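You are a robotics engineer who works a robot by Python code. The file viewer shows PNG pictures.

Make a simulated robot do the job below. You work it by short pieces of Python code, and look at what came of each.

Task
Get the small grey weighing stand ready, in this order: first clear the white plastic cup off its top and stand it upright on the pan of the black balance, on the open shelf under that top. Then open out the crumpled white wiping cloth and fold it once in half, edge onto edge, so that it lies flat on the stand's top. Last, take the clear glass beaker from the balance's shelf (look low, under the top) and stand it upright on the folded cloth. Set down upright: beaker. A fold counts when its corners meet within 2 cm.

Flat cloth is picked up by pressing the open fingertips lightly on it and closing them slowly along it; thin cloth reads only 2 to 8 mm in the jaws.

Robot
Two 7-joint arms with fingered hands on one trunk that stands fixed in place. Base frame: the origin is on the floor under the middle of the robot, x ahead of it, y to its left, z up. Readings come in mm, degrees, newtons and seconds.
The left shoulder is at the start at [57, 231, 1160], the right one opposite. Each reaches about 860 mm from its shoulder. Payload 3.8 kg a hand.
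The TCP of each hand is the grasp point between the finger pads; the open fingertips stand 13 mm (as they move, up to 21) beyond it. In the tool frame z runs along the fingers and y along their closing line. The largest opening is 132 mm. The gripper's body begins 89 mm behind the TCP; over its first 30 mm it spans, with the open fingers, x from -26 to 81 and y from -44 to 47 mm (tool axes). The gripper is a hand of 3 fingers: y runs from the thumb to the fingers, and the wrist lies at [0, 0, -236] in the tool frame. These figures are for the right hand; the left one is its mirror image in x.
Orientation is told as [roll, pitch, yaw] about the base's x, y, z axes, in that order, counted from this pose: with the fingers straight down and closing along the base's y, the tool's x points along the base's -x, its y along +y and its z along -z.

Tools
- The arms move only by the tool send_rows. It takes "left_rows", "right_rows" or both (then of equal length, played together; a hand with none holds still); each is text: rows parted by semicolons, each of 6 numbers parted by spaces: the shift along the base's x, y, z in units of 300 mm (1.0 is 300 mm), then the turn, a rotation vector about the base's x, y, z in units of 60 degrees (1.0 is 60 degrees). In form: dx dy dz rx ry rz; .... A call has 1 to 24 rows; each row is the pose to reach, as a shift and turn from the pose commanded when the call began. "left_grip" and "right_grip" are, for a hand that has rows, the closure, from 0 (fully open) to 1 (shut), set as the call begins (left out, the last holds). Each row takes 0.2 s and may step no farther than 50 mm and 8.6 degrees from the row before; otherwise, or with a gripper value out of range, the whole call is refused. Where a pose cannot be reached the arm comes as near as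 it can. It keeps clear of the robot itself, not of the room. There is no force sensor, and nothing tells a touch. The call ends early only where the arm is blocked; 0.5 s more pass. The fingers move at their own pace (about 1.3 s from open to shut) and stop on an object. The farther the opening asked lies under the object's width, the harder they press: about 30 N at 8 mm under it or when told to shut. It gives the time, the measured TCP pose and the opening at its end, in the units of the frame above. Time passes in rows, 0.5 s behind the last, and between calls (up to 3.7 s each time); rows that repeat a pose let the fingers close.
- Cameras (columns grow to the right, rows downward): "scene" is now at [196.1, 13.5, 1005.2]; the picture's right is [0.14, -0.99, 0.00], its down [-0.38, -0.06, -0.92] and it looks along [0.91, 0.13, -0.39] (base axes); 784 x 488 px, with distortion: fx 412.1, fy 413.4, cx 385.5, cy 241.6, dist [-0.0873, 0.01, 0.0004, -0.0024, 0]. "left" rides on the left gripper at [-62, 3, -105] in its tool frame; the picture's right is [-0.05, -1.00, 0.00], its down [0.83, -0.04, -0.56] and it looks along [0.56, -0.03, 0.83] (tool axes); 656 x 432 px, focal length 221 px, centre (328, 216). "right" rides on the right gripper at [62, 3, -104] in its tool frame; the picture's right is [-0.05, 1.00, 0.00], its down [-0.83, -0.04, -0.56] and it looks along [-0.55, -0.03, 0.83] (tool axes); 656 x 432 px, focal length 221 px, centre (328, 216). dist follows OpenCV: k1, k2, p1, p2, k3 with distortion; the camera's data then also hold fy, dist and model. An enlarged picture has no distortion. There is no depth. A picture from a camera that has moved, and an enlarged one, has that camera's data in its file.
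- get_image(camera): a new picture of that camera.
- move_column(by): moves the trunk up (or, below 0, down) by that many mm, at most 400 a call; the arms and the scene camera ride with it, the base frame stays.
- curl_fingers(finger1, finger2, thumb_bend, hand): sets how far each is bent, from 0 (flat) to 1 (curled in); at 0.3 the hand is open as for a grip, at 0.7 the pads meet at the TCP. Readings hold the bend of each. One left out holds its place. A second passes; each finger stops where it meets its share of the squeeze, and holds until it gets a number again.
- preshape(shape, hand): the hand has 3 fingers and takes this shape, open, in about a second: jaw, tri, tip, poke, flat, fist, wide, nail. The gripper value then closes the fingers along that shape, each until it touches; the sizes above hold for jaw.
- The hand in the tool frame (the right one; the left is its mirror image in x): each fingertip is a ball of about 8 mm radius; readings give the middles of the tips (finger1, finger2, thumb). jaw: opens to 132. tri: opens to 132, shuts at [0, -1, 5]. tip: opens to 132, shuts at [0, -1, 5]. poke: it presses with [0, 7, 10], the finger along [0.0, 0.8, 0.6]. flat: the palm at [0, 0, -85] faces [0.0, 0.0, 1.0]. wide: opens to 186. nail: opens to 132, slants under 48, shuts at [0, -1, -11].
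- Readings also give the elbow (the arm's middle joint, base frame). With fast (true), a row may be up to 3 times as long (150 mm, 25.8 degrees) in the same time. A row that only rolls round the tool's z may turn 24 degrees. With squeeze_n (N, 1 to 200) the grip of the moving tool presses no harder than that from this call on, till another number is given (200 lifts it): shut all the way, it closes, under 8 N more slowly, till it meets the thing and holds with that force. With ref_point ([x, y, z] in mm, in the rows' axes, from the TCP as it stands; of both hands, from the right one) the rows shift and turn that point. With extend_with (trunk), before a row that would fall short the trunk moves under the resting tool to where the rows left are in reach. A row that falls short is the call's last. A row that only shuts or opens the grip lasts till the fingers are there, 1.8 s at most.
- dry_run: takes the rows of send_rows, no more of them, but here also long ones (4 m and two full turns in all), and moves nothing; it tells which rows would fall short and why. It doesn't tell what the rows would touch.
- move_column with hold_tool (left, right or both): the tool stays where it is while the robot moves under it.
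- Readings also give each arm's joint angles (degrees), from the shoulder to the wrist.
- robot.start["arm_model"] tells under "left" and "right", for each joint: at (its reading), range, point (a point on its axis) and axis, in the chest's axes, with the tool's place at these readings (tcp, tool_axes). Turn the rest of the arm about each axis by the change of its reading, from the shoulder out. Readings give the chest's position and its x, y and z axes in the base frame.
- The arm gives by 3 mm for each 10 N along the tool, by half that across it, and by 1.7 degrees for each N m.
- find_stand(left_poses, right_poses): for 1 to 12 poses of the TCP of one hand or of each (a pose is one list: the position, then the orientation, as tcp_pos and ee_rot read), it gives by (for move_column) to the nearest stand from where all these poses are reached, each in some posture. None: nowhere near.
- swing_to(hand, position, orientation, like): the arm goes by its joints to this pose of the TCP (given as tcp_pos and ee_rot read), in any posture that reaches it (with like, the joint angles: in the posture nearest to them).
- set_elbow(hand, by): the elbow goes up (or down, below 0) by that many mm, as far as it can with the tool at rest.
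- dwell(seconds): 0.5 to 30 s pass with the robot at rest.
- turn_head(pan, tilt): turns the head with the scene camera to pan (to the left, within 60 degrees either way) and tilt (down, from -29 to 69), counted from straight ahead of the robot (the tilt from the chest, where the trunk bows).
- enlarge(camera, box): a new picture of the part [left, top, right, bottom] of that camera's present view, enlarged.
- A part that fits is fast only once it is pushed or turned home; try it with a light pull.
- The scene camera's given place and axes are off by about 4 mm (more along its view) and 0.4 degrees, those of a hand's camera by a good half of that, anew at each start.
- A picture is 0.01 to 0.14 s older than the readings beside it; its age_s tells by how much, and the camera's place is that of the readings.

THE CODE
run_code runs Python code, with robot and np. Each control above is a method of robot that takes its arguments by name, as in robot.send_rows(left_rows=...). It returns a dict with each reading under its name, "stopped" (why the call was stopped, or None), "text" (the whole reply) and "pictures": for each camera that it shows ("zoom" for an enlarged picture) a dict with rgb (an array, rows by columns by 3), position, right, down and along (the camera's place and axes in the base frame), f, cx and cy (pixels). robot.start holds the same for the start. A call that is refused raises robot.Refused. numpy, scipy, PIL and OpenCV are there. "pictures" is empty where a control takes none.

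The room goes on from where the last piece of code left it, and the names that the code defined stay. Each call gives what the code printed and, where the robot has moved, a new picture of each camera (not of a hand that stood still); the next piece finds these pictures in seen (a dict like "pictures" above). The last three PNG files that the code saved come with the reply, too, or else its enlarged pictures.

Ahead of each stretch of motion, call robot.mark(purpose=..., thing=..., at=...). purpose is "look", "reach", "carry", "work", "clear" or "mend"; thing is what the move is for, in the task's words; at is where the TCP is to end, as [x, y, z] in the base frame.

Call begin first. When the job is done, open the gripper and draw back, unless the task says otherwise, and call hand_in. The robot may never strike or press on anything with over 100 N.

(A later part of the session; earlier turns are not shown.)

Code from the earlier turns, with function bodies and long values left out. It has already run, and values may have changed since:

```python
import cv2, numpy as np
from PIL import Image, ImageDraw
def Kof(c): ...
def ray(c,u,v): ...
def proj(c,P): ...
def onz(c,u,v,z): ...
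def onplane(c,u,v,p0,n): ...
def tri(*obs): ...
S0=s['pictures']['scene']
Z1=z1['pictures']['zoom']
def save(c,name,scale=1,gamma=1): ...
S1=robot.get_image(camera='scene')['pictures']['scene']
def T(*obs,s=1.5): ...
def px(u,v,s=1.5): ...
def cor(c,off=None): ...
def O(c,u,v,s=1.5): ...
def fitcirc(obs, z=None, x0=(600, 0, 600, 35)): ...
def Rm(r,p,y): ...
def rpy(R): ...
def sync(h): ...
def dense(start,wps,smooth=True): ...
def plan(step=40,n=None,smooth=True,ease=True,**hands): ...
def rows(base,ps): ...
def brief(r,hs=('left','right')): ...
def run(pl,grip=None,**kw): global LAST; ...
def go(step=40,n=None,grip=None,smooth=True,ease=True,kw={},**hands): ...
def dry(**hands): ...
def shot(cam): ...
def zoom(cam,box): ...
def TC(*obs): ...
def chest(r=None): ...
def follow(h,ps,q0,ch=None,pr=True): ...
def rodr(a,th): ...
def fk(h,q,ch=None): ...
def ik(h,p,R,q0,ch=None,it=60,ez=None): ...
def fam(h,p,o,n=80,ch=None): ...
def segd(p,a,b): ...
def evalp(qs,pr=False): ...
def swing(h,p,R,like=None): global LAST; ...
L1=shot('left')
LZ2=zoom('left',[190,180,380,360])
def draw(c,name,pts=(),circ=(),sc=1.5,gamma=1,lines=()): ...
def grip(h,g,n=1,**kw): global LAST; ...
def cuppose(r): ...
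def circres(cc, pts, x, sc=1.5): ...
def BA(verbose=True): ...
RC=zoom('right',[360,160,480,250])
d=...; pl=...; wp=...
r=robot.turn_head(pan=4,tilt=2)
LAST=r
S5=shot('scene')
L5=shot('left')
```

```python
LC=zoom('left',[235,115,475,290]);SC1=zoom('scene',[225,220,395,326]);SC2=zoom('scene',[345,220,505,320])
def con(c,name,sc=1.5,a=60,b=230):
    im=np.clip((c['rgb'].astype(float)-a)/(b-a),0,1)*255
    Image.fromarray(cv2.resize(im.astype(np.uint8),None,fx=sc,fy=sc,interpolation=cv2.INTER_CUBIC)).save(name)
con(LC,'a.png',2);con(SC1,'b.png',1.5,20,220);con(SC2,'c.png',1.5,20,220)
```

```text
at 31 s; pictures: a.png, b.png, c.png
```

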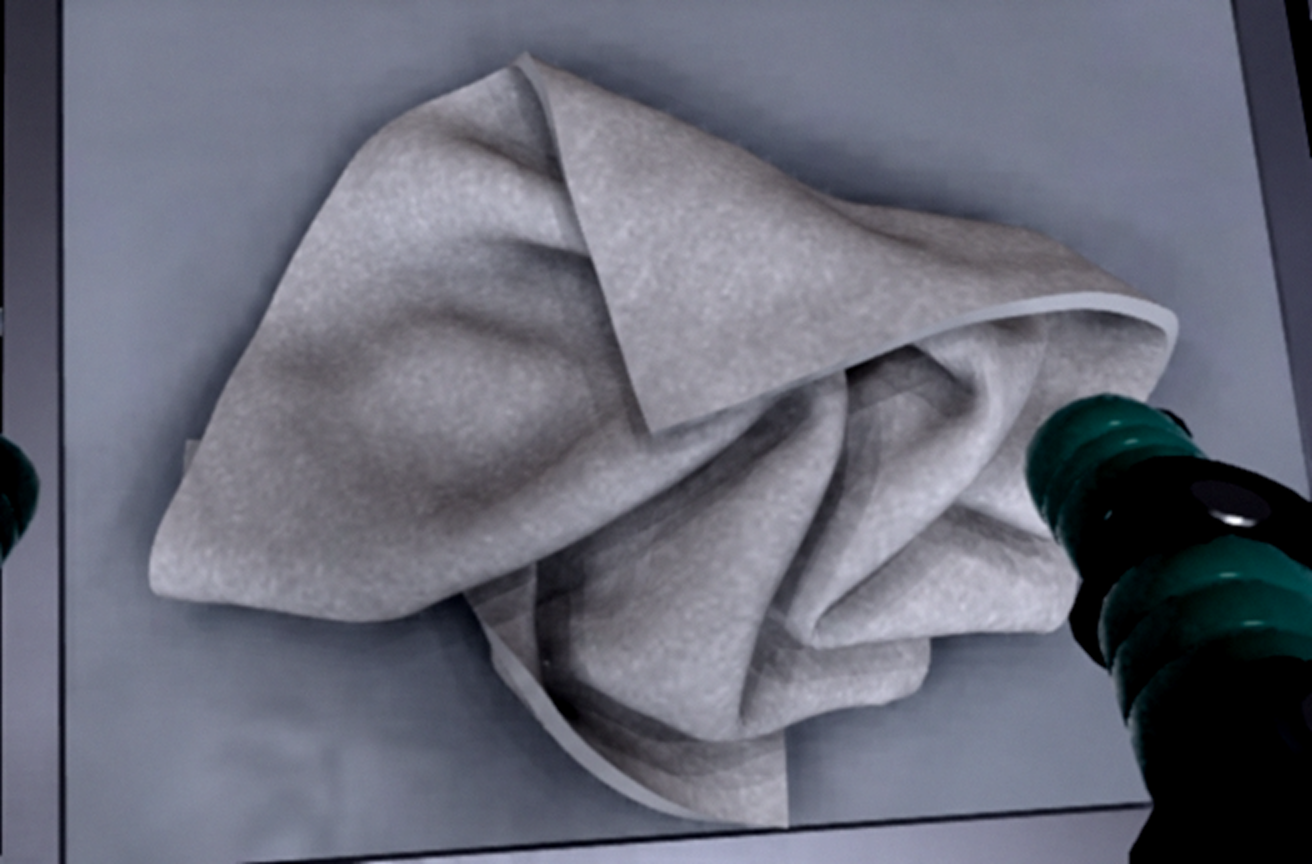

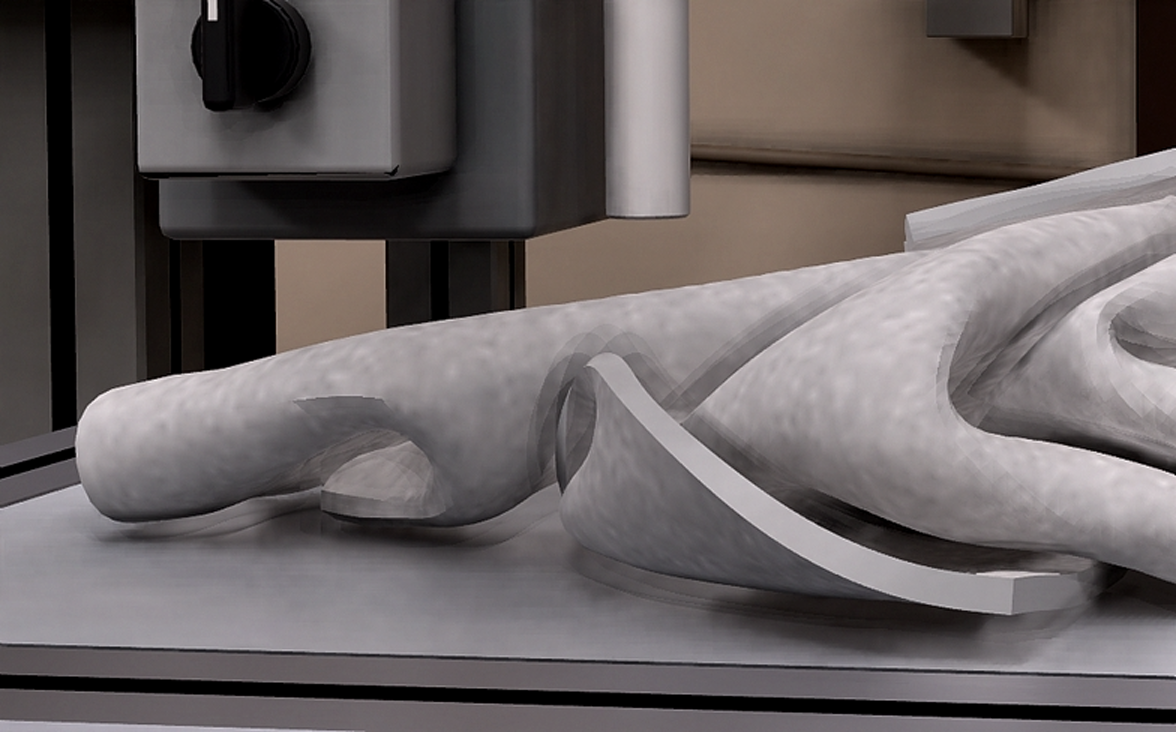

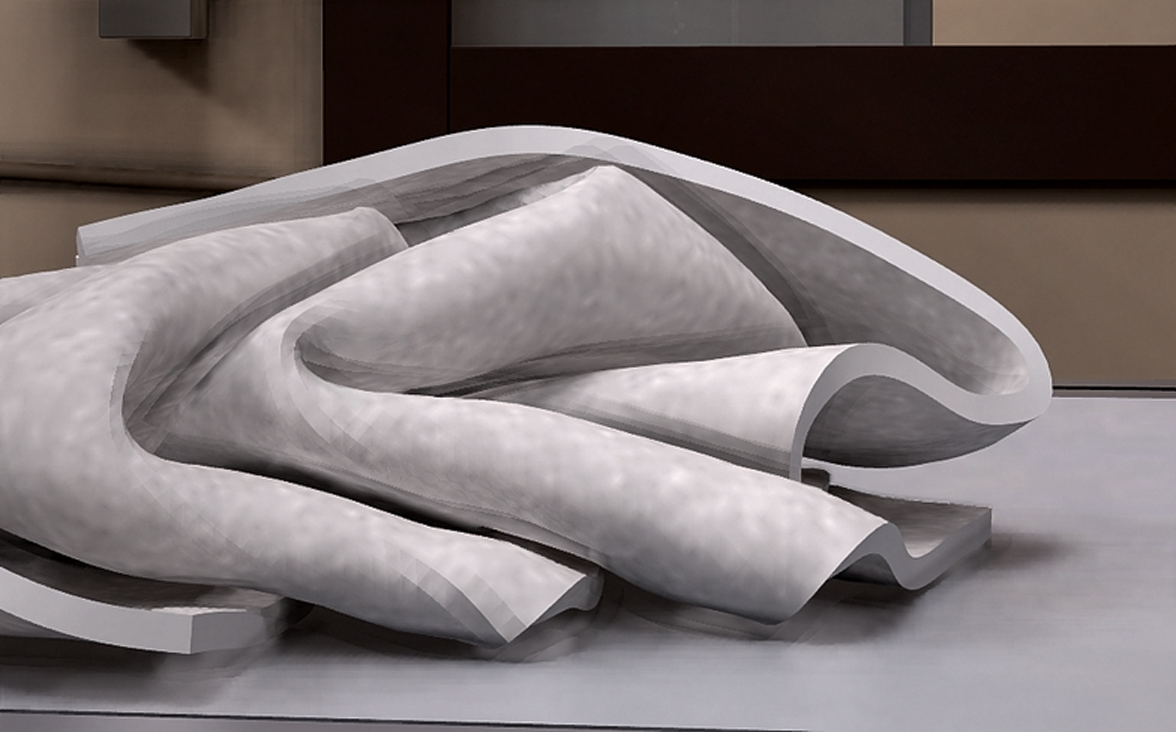

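```python
import matplotlib; matplotlib.use('Agg'); import matplotlib.pyplot as plt
def ortho(c,z,xr=(480,880),yr=(-170,270),res=.5):
    xs=np.arange(xr[1],xr[0],-res);ys=np.arange(yr[1],yr[0],-res);Y,X=np.meshgrid(ys,xs)
    cc=cor(c);P=np.stack([X,Y,np.zeros_like(X)+z],-1)-cc['position']
    a,b,d=P@cc['right'],P@cc['down'],P@cc['along'];x,y=a/d,b/d
    if cc.get('dist') is not None:
        k1,k2,p1,p2,k3=cc['dist'];r2=x*x+y*y;f=1+k1*r2+k2*r2*r2
        x,y=x*f+2*p1*x*y+p2*(r2+2*x*x),y*f+p1*(r2+2*y*y)+2*p2*x*y
    u=(x*cc['f']+cc['cx']).astype(np.float32);v=(y*cc.get('fy',cc['f'])+cc['cy']).astype(np.float32);u[d<=0]=-9
    return cv2.remap(c['rgb'],u,v,cv2.INTER_CUBIC,borderValue=0)
def sweep(views,xr,yr,zs,res=.5,sg=6):
    sc=[]
    for z in zs:
        G=[];M=[]
        for c in views:
            im=ortho(c,z,xr,yr,res).astype(np.float32);g=im.mean(2);m=((g>35)&(im[...,1]-im[...,0]<15)).astype(np.float32)
            g=cv2.GaussianBlur(g,(0,0),1.2)-cv2.GaussianBlur(g,(0,0),5);G.append(g/np.sqrt(cv2.GaussianBlur(g*g,(0,0),4)+.3));M.append(m)
        t=0;w=0
        for i in range(len(G)):
            for j in range(i): m=M[i]*M[j];t=t+G[i]*G[j]*m;w=w+m
        sc.append(cv2.GaussianBlur(t,(0,0),sg)/(cv2.GaussianBlur(w,(0,0),sg)+.3))
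    sc=np.array(sc);return np.array(zs)[sc.argmax(0)],sc.max(0)
xr,yr=(510,760),(-100,220)
H,Q=sweep([LC,LZ2,RC],xr,yr,np.arange(958,1030,1.5))
fig,ax=plt.subplots(1,2,figsize=(18,8));ext=(yr[1],yr[0],xr[0],xr[1])
ax[0].imshow(ortho(LC,1003,xr,yr),extent=ext);m=ax[1].imshow(np.where(Q>.25,H,np.nan),extent=ext,cmap='turbo');plt.colorbar(m,shrink=.7)
for a in ax:a.grid(alpha=.3)
plt.tight_layout();plt.savefig('a.png',dpi=90);plt.close()
print('C1',TC(O(LC,652,432,2),O(LZ2,354,302),O(SC2,78,232)))
print('C2',TC(O(LC,788,827,2),O(SC2,191,615),O(RC,575,43)))
print('C3',onz(cor(SC2),*px(990,510),968),onz(cor(SC2),*px(990,545),962),TC(O(SC2,990,510),O(Z1,1205,607,2)))
print('C4',onz(cor(LC),*px(187,440,2),968))
print('corners',[onz(cor(L5),u,v,960) for u,v in[(236,63),(462,57),(235,292)]])
```

```text
Traceback (most recent call last):
  File "code30", line 2, in <module>
    import matplotlib; matplotlib.use('Agg'); import matplotlib.pyplot as plt
    ^^^^^^^^^^^^^^^^^
ModuleNotFoundError: No module named 'matplotlib'
at 31 s; pictures: none, as the robot has not moved
```

```python
def ortho(c,z,xr=(480,880),yr=(-170,270),res=.5):
    xs=np.arange(xr[1],xr[0],-res);ys=np.arange(yr[1],yr[0],-res);Y,X=np.meshgrid(ys,xs)
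    cc=cor(c);P=np.stack([X,Y,np.zeros_like(X)+z],-1)-cc['position']
    a,b,d=P@cc['right'],P@cc['down'],P@cc['along'];x,y=a/d,b/d
    if cc.get('dist') is not None:
        k1,k2,p1,p2,k3=cc['dist'];r2=x*x+y*y;f=1+k1*r2+k2*r2*r2
        x,y=x*f+2*p1*x*y+p2*(r2+2*x*x),y*f+p1*(r2+2*y*y)+2*p2*x*y
    u=(x*cc['f']+cc['cx']).astype(np.float32);v=(y*cc.get('fy',cc['f'])+cc['cy']).astype(np.float32);u[d<=0]=-9
    return cv2.remap(c['rgb'],u,v,cv2.INTER_CUBIC,borderValue=0)
def sweep(views,xr,yr,zs,res=.5,sg=6):
    sc=[]
    for z in zs:
        G=[];M=[]
        for c in views:
            im=ortho(c,z,xr,yr,res).astype(np.float32);g=im.mean(2);m=((g>35)&(im[...,1]-im[...,0]<15)).astype(np.float32)
            g=cv2.GaussianBlur(g,(0,0),1.2)-cv2.GaussianBlur(g,(0,0),5);G.append(g/np.sqrt(cv2.GaussianBlur(g*g,(0,0),4)+.3));M.append(m)
        t=0;w=0
        for i in range(len(G)):
            for j in range(i): m=M[i]*M[j];t=t+G[i]*G[j]*m;w=w+m
        sc.append(cv2.GaussianBlur(t,(0,0),sg)/(cv2.GaussianBlur(w,(0,0),sg)+.3))
    sc=np.array(sc);return np.array(zs)[sc.argmax(0)],sc.max(0)
def gridim(im,xr,yr,res,st=50):
    im=np.ascontiguousarray(im.copy());ov=im.copy()
    for x in range(int(np.ceil(xr[0]/st))*st,int(xr[1]),st):
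        v=int((xr[1]-x)/res);cv2.line(ov,(0,v),(im.shape[1],v),(255,255,0),1)
    for y in range(int(np.ceil(yr[0]/st))*st,int(yr[1]),st):
        u=int((yr[1]-y)/res);cv2.line(ov,(u,0),(u,im.shape[0]),(255,255,0),1)
    im=cv2.addWeighted(im,.7,ov,.3,0)
    for x in range(int(np.ceil(xr[0]/st))*st,int(xr[1]),st): cv2.putText(im,str(x),(2,int((xr[1]-x)/res)-2),0,.45,(255,255,0),1)
    for y in range(int(np.ceil(yr[0]/st))*st,int(yr[1]),st): cv2.putText(im,str(y),(int((yr[1]-y)/res)+2,12),0,.45,(255,255,0),1)
    return im
def hmap(H,Q,xr,yr,res,z0,z1,qmin=.25,st=15):
    col=cv2.applyColorMap(np.clip((H-z0)/(z1-z0)*255,0,255).astype(np.uint8),cv2.COLORMAP_TURBO)[...,::-1].copy();col[Q<qmin]=40
    k=int(st/res)
    for i in range(k//2,H.shape[0],k):
        for j in range(k//2,H.shape[1],k):
            if Q[i,j]>qmin: cv2.putText(col,'%d'%(H[i,j]-960),(j-8,i+4),0,.36,(0,0,0),1,cv2.LINE_AA)
    return gridim(col,xr,yr,res)
xr,yr=(510,760),(-100,220)
H,Q=sweep([LC,LZ2,RC],xr,yr,np.arange(958,1030,1.5))
Image.fromarray(np.hstack([gridim(ortho(LC,1003,xr,yr),xr,yr,.5),hmap(H,Q,xr,yr,.5,958,1030)])).save('a.png')
print('C1',TC(O(LC,652,432,2),O(LZ2,354,302),O(SC2,78,232)))
print('C2',TC(O(LC,788,827,2),O(SC2,191,615),O(RC,575,43)))
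print('C3',onz(cor(SC2),*px(990,510),968),onz(cor(SC2),*px(990,545),962),TC(O(SC2,990,510),O(Z1,1205,607,2)))
print('C4',onz(cor(LC),*px(187,440,2),968))
print('corners',[onz(cor(L5),u,v,960) for u,v in[(236,63),(462,57),(235,292)]])
```

```text
C1 (array([ 625.1,   65.9, 1007.3]), [1.0, 0.9, 0.5])
C2 (array([526. ,  39.3, 969.4]), [0.9, 0.6, 0.8])
C3 [619.4 -64.4 968. ] [625.6 -65.5 962. ] (array([626.6, -65.5, 966.9]), [0.2, 0.2])
C4 [645.1 179.9 968. ]
corners [array([859.9, 197.9, 960. ]), array([ 835.4, -139.5,  960. ]), array([538.5, 222.6, 960. ])]
at 31 s; pictures: a.png
```

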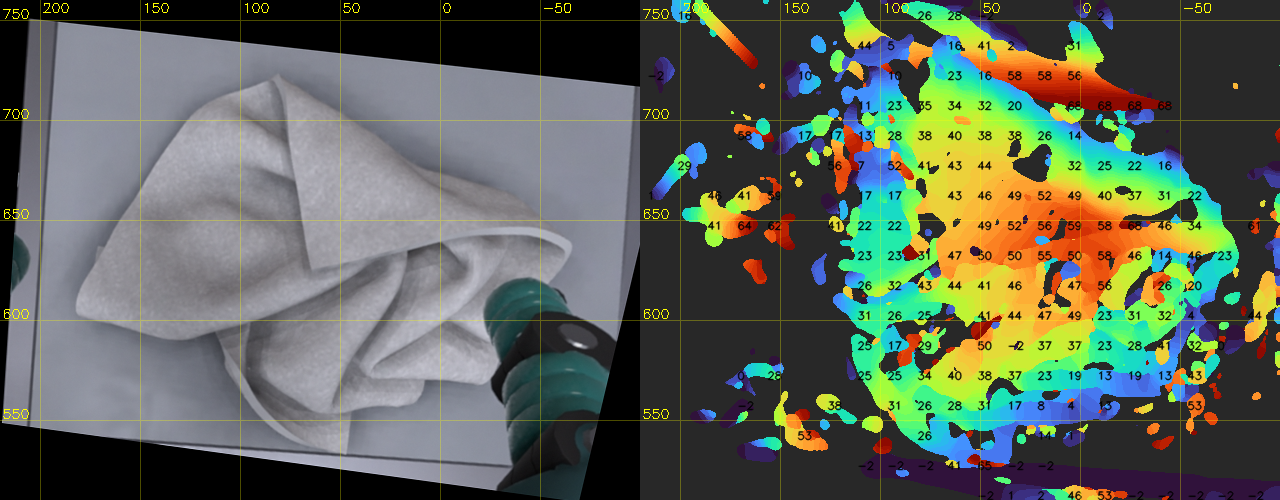

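```python
def Rz_(zt,yt):
    z=np.array(zt,float);z/=np.linalg.norm(z);y=np.array(yt,float);y-=z*(y@z);y/=np.linalg.norm(y);return np.c_[np.cross(y,z),y,z]
def zdir(psi,al): p,a=np.radians([psi,al]);return np.array([np.cos(p)*np.cos(a),np.sin(p)*np.cos(a),-np.sin(a)])
def vline(*obs):
    A=[];b=[]
    for c,u,v in obs:
        o,d=ray(cor(c),u,v);n=np.array([-d[1],d[0]]);n/=np.linalg.norm(n);A.append(n);b.append(n@o[:2])
    return np.linalg.lstsq(np.array(A),np.array(b),rcond=None)[0]
print('cab corner',vline((S5,589,200),(L5,580,115),(L1,480,112)))
print('cab chamfer end',vline((S5,750,250),(L5,600,222),(L1,580,252)))
Rg=Rz_(zdir(-75,35),(0,0,1));print(rpy(Rg))
g1=np.array([651,48,1011.]);hd=zdir(-75,0)
pre1=g1-hd*55+[0,0,6]
wp=[(pre1+[-5,15,45],Rg),(pre1,Rg),(g1,Rg)]
pl=plan(step=44,left=wp);print(len(pl['left']));d=dry(left=pl['left'][:24])
qs=follow('left',pl['left'][::2]+pl['left'][-1:],LAST['left_joint angles'])
```

```text
cab corner [ 697.1 -205.7]
cab chamfer end [ 558. -303.]
[  55.   -0. -165.]
22
every row is in reach
left fingertips at the last pose, as now bent (base frame): [[651.0, 2.0, 1063.0], [674.0, 9.0, 1063.0], [642.0, 83.0, 952.0]]
[ 600.   101.5 1130. ] [  2.7 -43.6 -15.6] err 0.0 q [107.  60. -54. 107.  67. -86. 146.] elb [ 340.  398. 1201.] wr [ 440.  134. 1301.]
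[ 600.8  105.8 1129.2] [ 13.7 -47.3 -35.8] err 0.1 q [104.  64. -53. 111.  65. -78. 133.] elb [ 325.  423. 1193.] wr [ 431.  159. 1285.]
[ 602.4  109.2 1127.2] [ 26.4 -47.9 -57.5] err 0.1 q [100.  69. -53. 114.  65. -68. 118.] elb [ 308.  446. 1186.] wr [ 429.  185. 1269.]
[ 604.9  111.8 1123.8] [ 38.3 -45.4 -78.5] err 0.0 q [ 96.  73. -52. 114.  68. -58. 101.] elb [ 292.  464. 1179.] wr [ 435.  212. 1254.]
[ 608.   113.6 1118.8] [ 47.6 -40.3 -97.3] err 0.0 q [ 93.  75. -53. 112.  74. -48.  80.] elb [ 280.  476. 1175.] wr [ 448.  238. 1240.]
[ 611.8  114.8 1112. ] [  53.9  -33.4 -113.4] err 0.0 q [ 91.  76. -53. 108.  86. -41.  53.] elb [ 274.  482. 1169.] wr [ 467.  261. 1228.]
[ 616.1  115.6 1103.2] [  57.3  -25.4 -127.5] err 0.0 q [ 88.  75. -51. 102. 100. -41.  23.] elb [ 278.  480. 1157.] wr [ 491.  280. 1219.]
[ 620.9  116.  1092.2] [  58.5  -16.9 -140.2] err 0.0 q [ 86.  71. -47.  95. 111. -47.  -3.] elb [ 289.  470. 1139.] wr [ 520.  294. 1210.]
[ 626.1  116.1 1078.7] [  57.7   -8.4 -152.4] err 0.0 q [ 85.  66. -44.  86. 116. -56. -26.] elb [ 305.  454. 1125.] wr [ 550.  302. 1204.]
[ 631.6  116.1 1062.6] [  55.1   -0.3 -164.6] err 0.0 q [ 87.  61. -44.  77. 118. -65. -45.] elb [ 323.  432. 1117.] wr [ 581.  303. 1198.]
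[ 646.1   67.  1011.5] [  55.    0. -165.] err 0.1 q [ 86.  53. -47.  74. 114. -60. -46.] elb [ 341.  401. 1093.] wr [ 596.  254. 1147.]
[ 651.   48. 1011.] [  55.    0. -165.] err 0.0 q [ 87.  51. -48.  72. 113. -59. -45.] elb [ 349.  387. 1093.] wr [ 601.  235. 1147.]
at 31 s; pictures: scene
```

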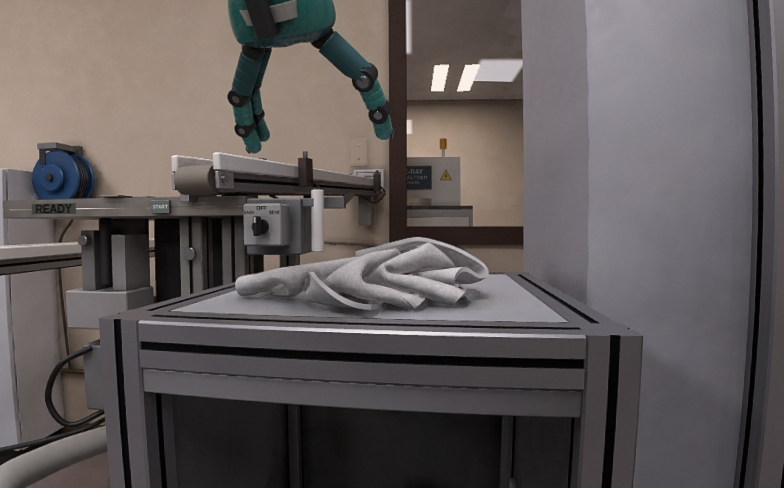

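```python
robot.mark(purpose='reach',thing='white wiping cloth, top corner',at=g1.tolist())
r=go(left=[(pre1+[-5,15,45],Rg),(pre1,Rg)],step=44,grip={'left':0.76},kw={'squeeze_n':30})
print(r['left_fingertips'])
def tips(h,r=None):
    r=r or LAST;return np.array(r[h+'_tcp_pos'])+np.array(r[h+'_fingertips'])@Rm(*r[h+'_ee_rot']).T
print(tips('left'))
L6=shot('left');S6=shot('scene');SZ=zoom('scene',[250,190,430,310]);LZ=zoom('left',[200,90,460,300])
draw(SZ,'a.png',pts=list(tips('left'))+[(625,66,1007)]);draw(LZ,'b.png',pts=list(tips('left'))+[(625,66,1007)])
```

```text
t 35.4 stopped None chest [21.2, -0.4, 1130.4]
left [637.5, 101.1, 1016.8] [54.8, 0.1, -164.9] w 30.8 elb [327.4, 426.4, 1091.4] q [82.9, 57.1, -43.7, 76.3, 114.8, -62.5, -47.1]
[[-11.3, 24.5, 5.7], [12.6, 24.4, 4.7], [-0.6, -25.0, 3.5]]
[[ 631.5   80.  1033.5]
 [ 654.3   87.1 1034.1]
 [ 633.9  112.1  994.4]]
at 35 s; pictures: scene, left, a.png, b.png
```

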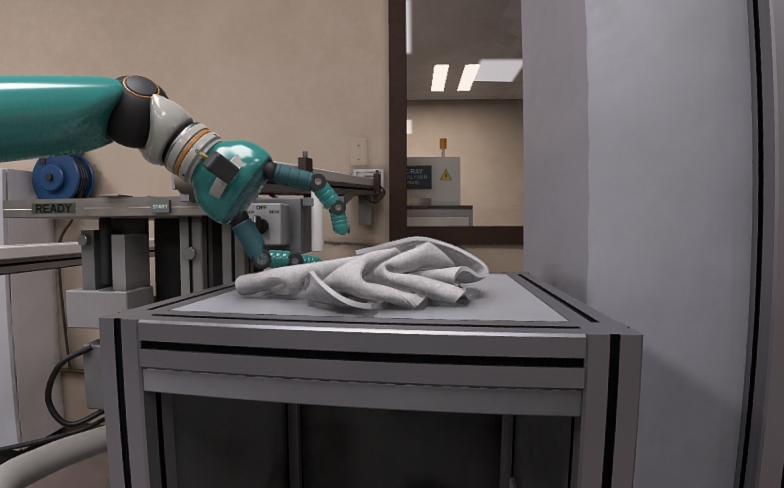

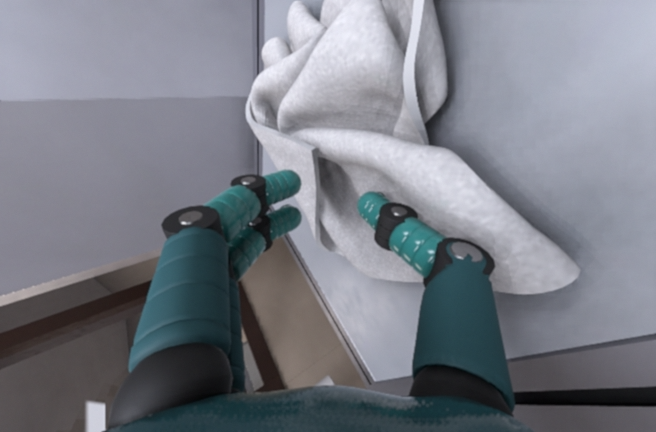

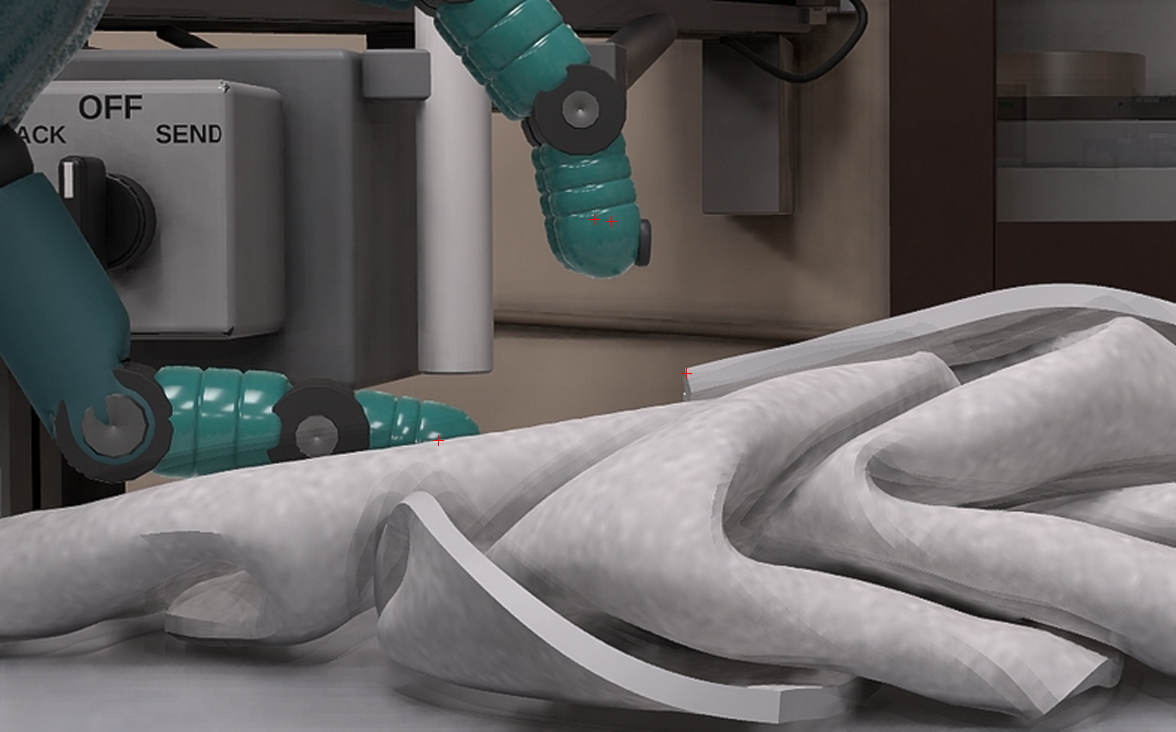

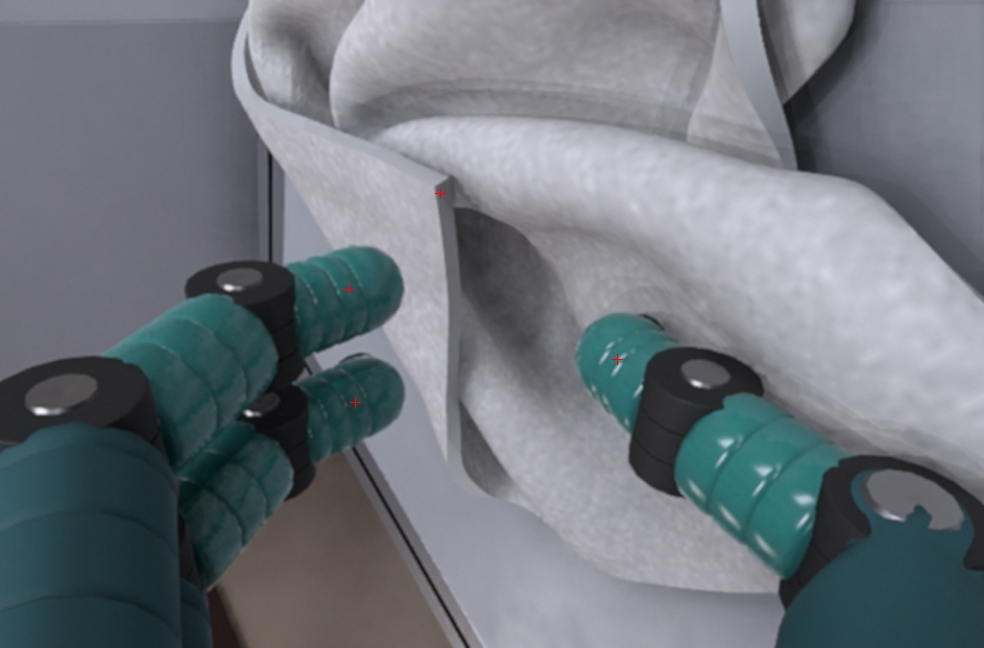

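```python
o1,d1=ray(cor(LC),*px(650,430,2));_,d2=ray(cor(LC),*px(580,230,2));n=np.cross(d1,d2)
for u,v in [(437,190),(442,260),(447,330),(448,400),(458,260),(460,330),(459,400)]: print((u,v),onplane(cor(LZ),*px(u,v),o1,n))
g1=np.array([650,46,1012.])
r=go(left=[((643,84,1012),Rg),(g1,Rg)],step=16)
print(tips('left'))
SZ=zoom('scene',[290,190,470,310]);LZ=zoom('left',[200,90,460,300])
draw(SZ,'a.png',pts=list(tips('left')));draw(LZ,'b.png',pts=list(tips('left')))
```

```text
(437, 190) [ 624.8   65.2 1007.4]
(442, 260) [ 640.9   67.7 1004.9]
(447, 330) [ 660.    70.7 1001.9]
(448, 400) [682.2  74.5 999.8]
(458, 260) [642.6  67.  999.9]
(460, 330) [662.   70.2 997.4]
(459, 400) [684.5  74.  995.6]
t 36.8 stopped None chest [21.1, -0.4, 1129.9]
left [650.6, 45.9, 1012.1] [54.7, 0.0, -164.9] w 30.8 elb [350.2, 386.1, 1092.9] q [87.6, 50.6, -48.0, 73.0, 111.9, -59.2, -43.9]
[[ 644.6   24.8 1028.8]
 [ 667.4   31.9 1029.3]
 [ 647.    56.9  989.7]]
at 37 s; pictures: scene, left, a.png, b.png
```

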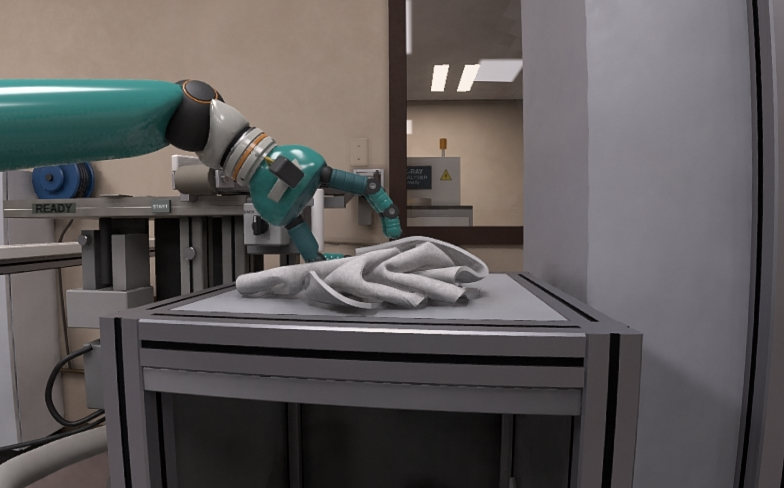

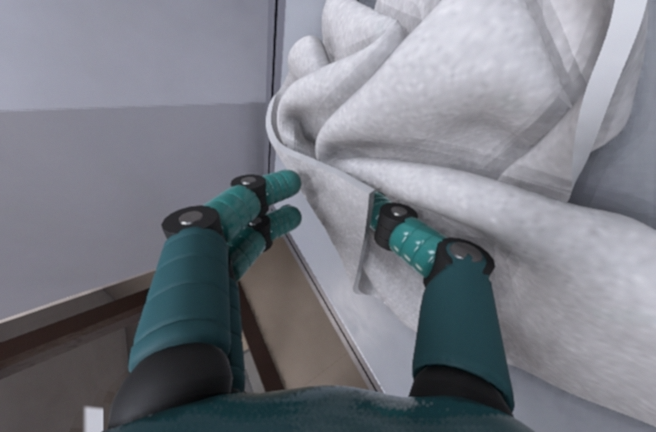

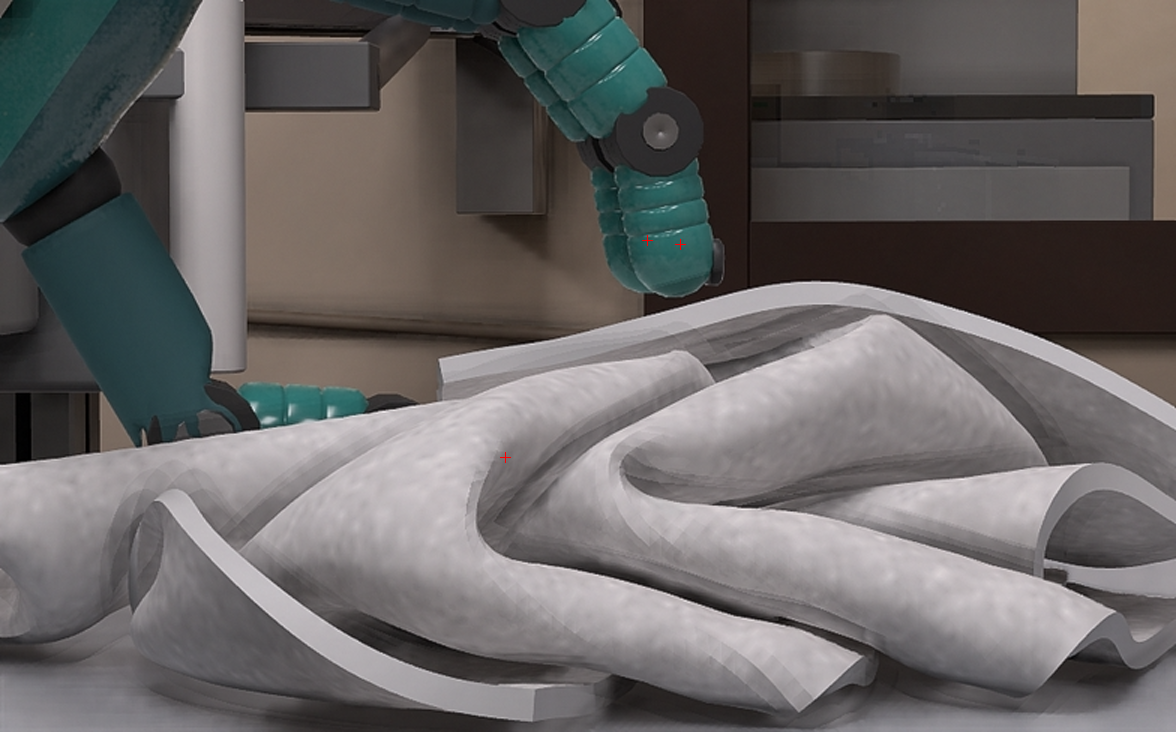

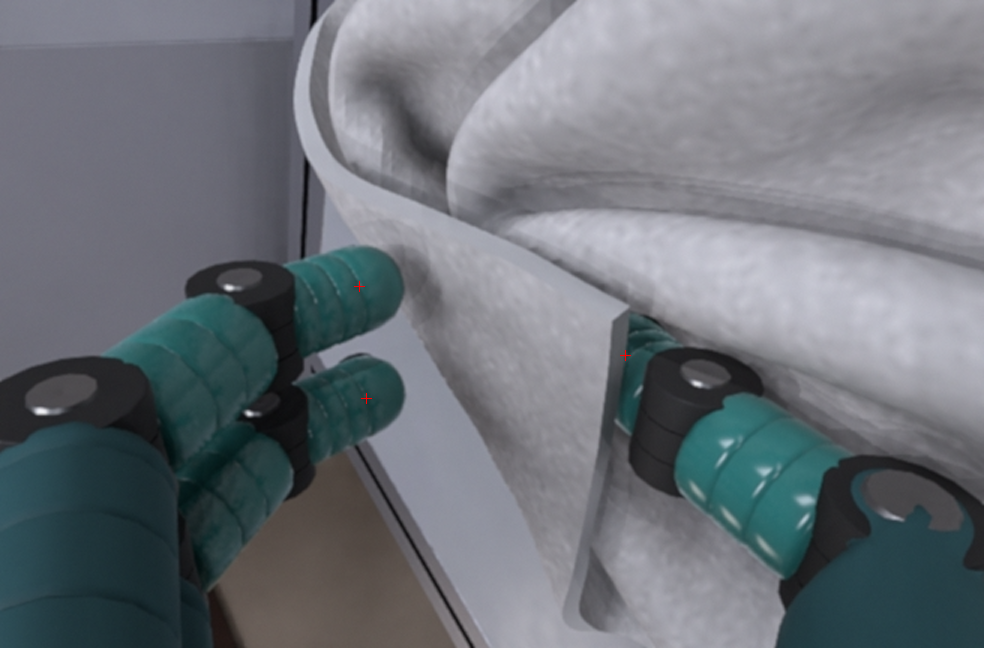

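```python
r=grip('left',1.0,squeeze_n=30)
LZ=zoom('left',[200,90,460,300]);draw(LZ,'b.png')
```

```text
t 37.9 stopped None chest [21.4, -0.4, 1129.9]
left [650.7, 46.0, 1012.1] [54.8, 0.0, -164.8] w 0.3 elb [350.2, 386.1, 1092.9] q [87.6, 50.7, -48.0, 73.1, 111.9, -59.1, -43.9]
[[-12.0, 8.9, 5.8], [12.5, 9.1, 6.4], [0.2, -10.2, 3.7]]
at 38 s; pictures: scene, left, b.png
```

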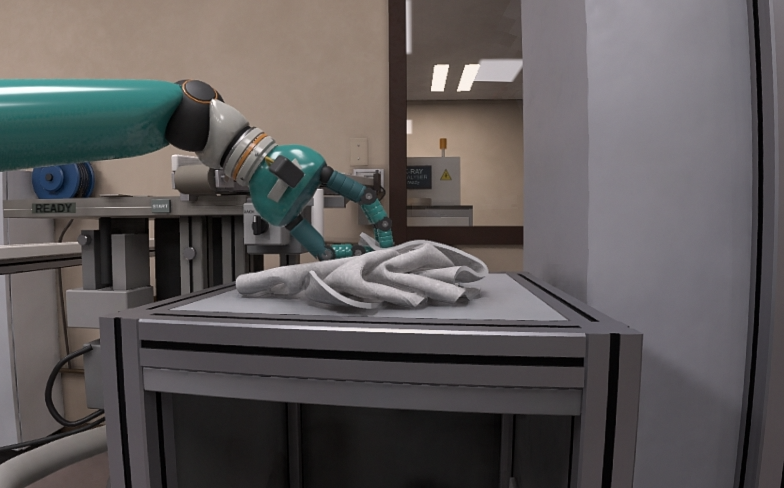

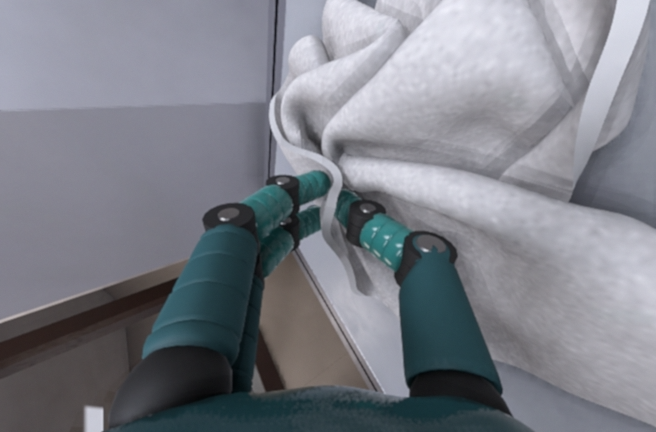

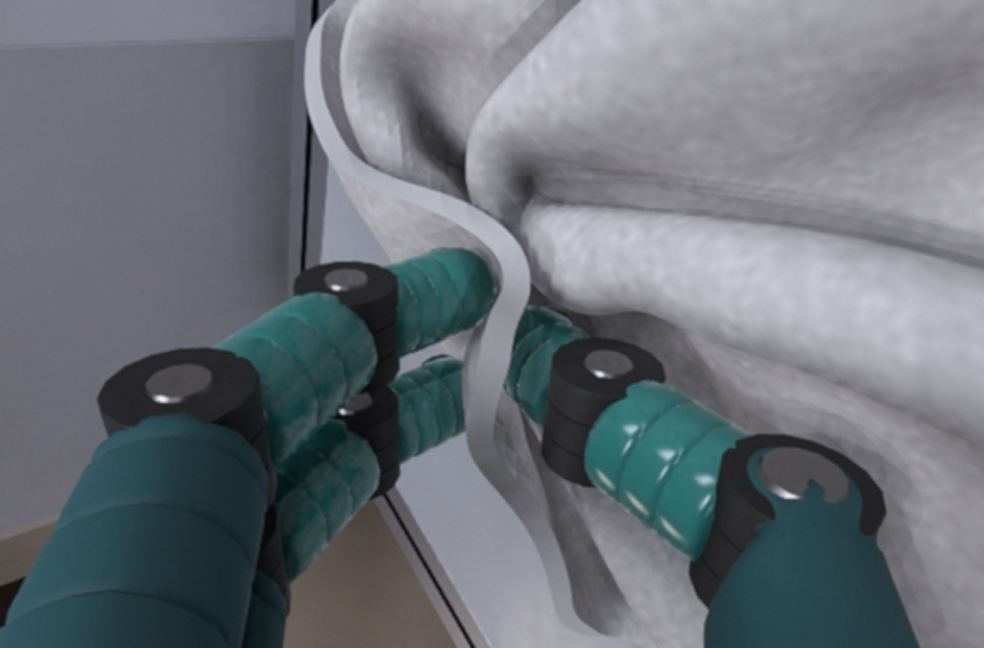

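```python
robot.mark(purpose='work',thing='white wiping cloth, open out',at=[680,110,1145])
RL=Rz_(zdir(-62,42),(1,0,.35));print(rpy(RL),RL)
wp=[((655,55,1060),Rz_(zdir(-73,36),(.25,0,1))),((680,110,1145),RL)]
pl=plan(step=30,left=wp);d=dry(left=pl['left'])
r=run(pl)
S7=shot('scene');L7=shot('left');R7=shot('right');SZ=zoom('scene',[220,100,520,330]);RZ=zoom('right',[340,150,520,290])
draw(SZ,'a.png');draw(RZ,'b.png')
```

```text
[  31.2  -38.5 -106.2] [[ 0.2  0.9  0.3]
 [ 0.8  0.1 -0.7]
 [-0.6  0.4 -0.7]]
every row is in reach
left fingertips at the last pose, as now bent (base frame): [[686.0, 97.0, 1151.0], [691.0, 116.0, 1136.0], [674.0, 106.0, 1138.0]]
t 41.3 stopped None chest [22.1, 1.3, 1130.0]
left [680.4, 111.3, 1145.7] [31.5, -38.5, -106.4] w 0.2 elb [343.4, 388.5, 1195.1] q [107.5, 57.7, -56.1, 65.3, 112.3, -68.7, 27.5]
at 42 s; pictures: scene, left, a.png, b.png
```

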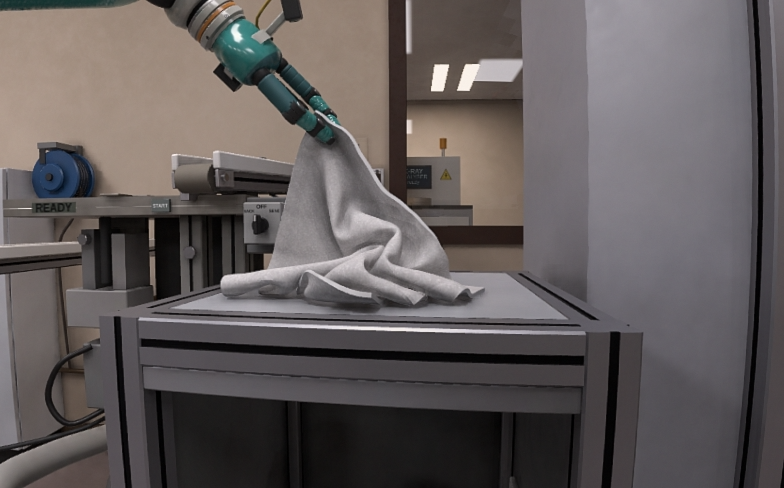

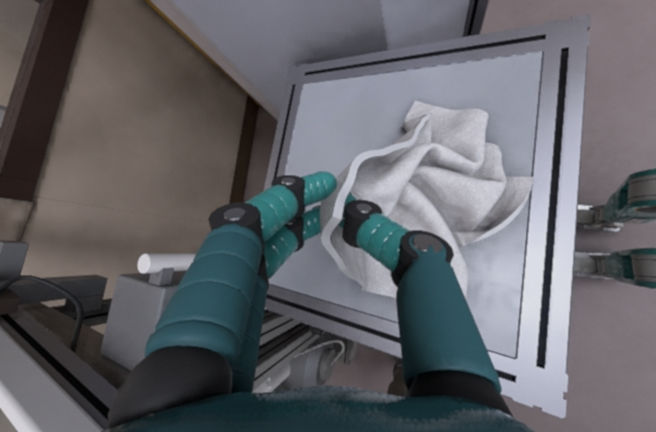

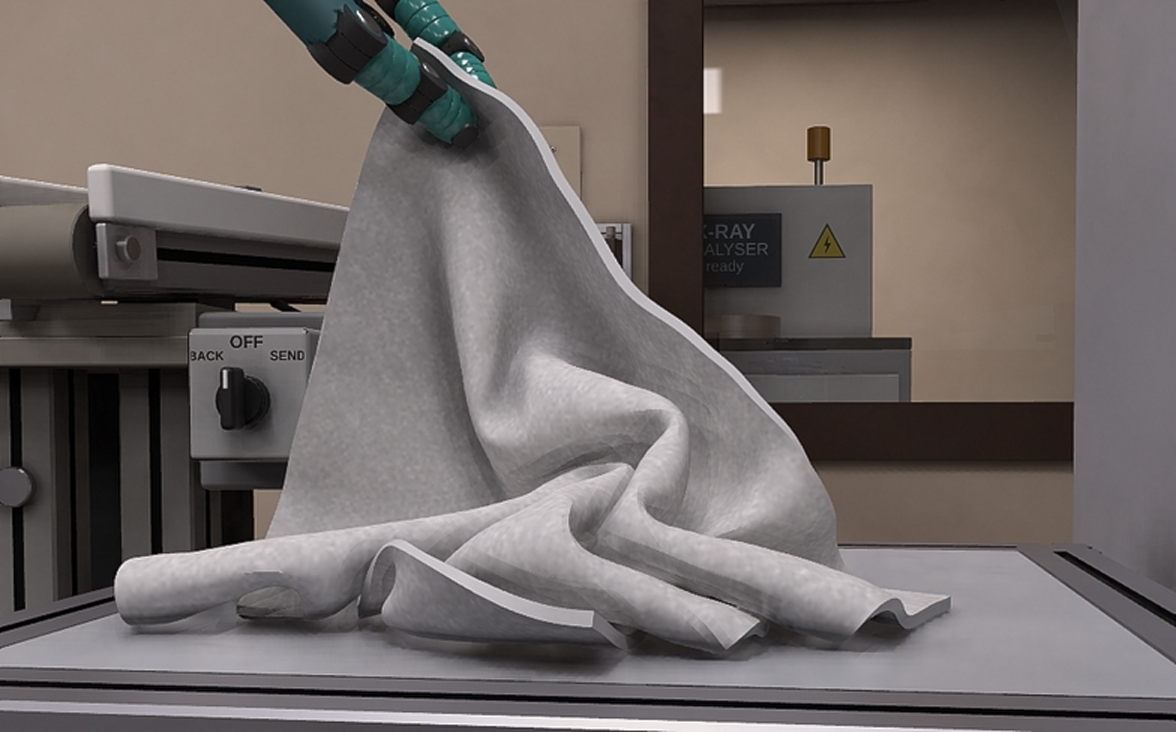

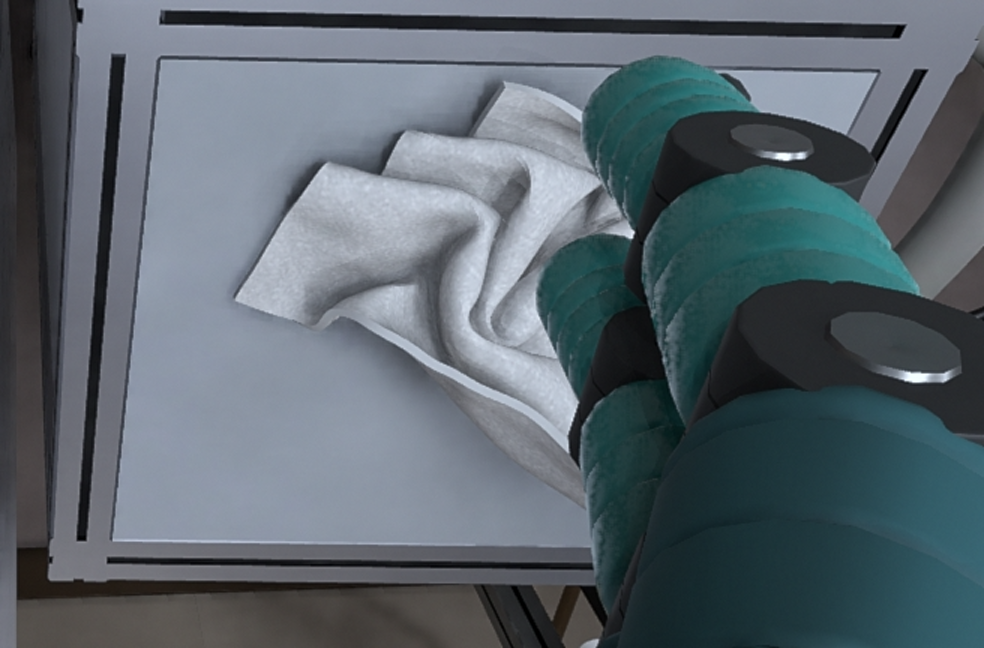

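```python
SZ7,RZ7=SZ,RZ
LZ7=zoom('left',[320,85,540,250]);draw(LZ7,'a.png')
def edge3(cA,ptsA,cB,ptsB,sA=1.5,sB=1.5):
    # for each point of A find the best match on the polyline B
    B=np.array(ptsB,float);t=np.linspace(0,len(B)-1,40*len(B));Bi=np.c_[np.interp(t,range(len(B)),B[:,0]),np.interp(t,range(len(B)),B[:,1])]
    a,b=cor(cA),cor(cB);out=[]
    for u,v in ptsA:
        res=[tri((a,*px(u,v,sA)),(b,*px(*q,sB))) for q in Bi];k=int(np.argmin([x[1][0] for x in res]));out.append(res[k][0])
    return np.array(out)
print('C3',TC(O(SZ7,949,597),O(RZ7,236,298)))
print('p2',TC(O(SZ7,893,597),O(RZ7,323,163)))
```

```text
C3 (array([647.7, -73.4, 963.9]), [0.3, 0.3])
p2 (array([562.4, -41.4, 977. ]), [1.8, 1.8])
at 42 s; pictures: a.png
```

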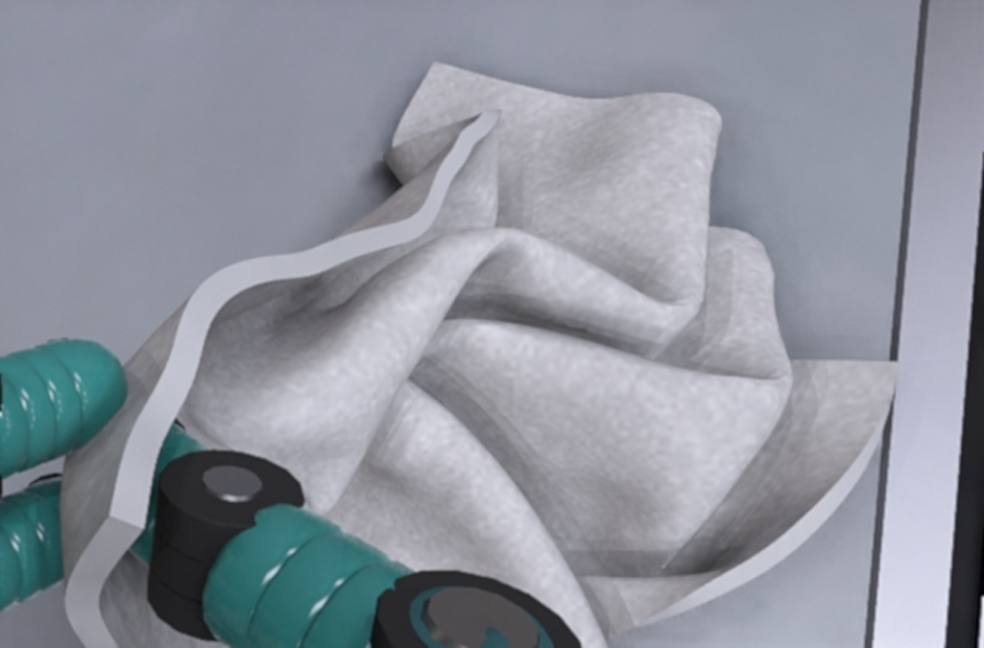

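```python
print('C3',TC(O(SZ7,949,597),O(RZ7,236,298),O(LZ7,435,63)))
print('bend',TC(O(RZ7,318,328),O(LZ7,385,158)))
print('C1',TC(O(SZ7,416,43),O(LZ7,127,522)))
SB=[(416,43),(460,75),(500,95),(535,135),(580,205),(635,295),(690,335),(760,400),(795,440),(825,490),(838,530),(840,565)]
LA=[(127,522),(150,430),(180,380),(205,300),(260,270),(330,255),(410,228),(440,185),(465,140),(490,115)]
P=edge3(LZ7,LA,SZ7,SB);print(P,np.linalg.norm(np.diff(P,axis=0),axis=1).sum())
P2=edge3(RZ7,[(320,325),(340,312),(380,330),(440,368),(520,408),(565,445)],SZ7,SB);print(P2)
P3=edge3(RZ7,[(320,325),(340,312),(380,330),(440,368),(520,408),(565,445)],LZ7,LA+[(440,135),(385,158)]);print(P3)
```

```text
C3 (array([648.1, -73.6, 963.9]), [0.3, 0.6, 0.5])
bend (array([660.4, -31.8, 978.3]), [0.9, 0.9])
C1 (array([ 666.7,  117.9, 1165.2]), [0.4, 0.4])
[[ 667.   117.6 1164.7]
 [ 668.8  104.4 1155.2]
 [ 667.2   96.4 1150.4]
 [ 668.8   80.1 1137.5]
 [ 664.3   69.6 1123.5]
 [ 654.9   63.2 1113.6]
 [ 644.4   45.2 1084.9]
 [ 640.4   23.4 1060.5]
 [ 636.1    1.9 1041.6]
 [ 630.6  -14.9 1024.2]] 201.9408755919457
[[ 649.4  -34.3  989.8]
 [ 633.   -29.3 1002.2]
 [ 630.1  -15.9 1022.9]
 [ 636.7    6.1 1045.6]
 [ 642.9   34.6 1068.7]
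 [ 648.1   47.3 1088.3]]
[[ 686.   -17.8  938.7]
 [ 634.7  -28.5  999.9]
 [ 656.3   -1.7  986.8]
 [ 637.1    6.2 1045. ]
 [ 645.6   36.1 1066. ]
 [ 649.    47.8 1087.4]]
at 42 s; pictures: none, as the robot has not moved
```

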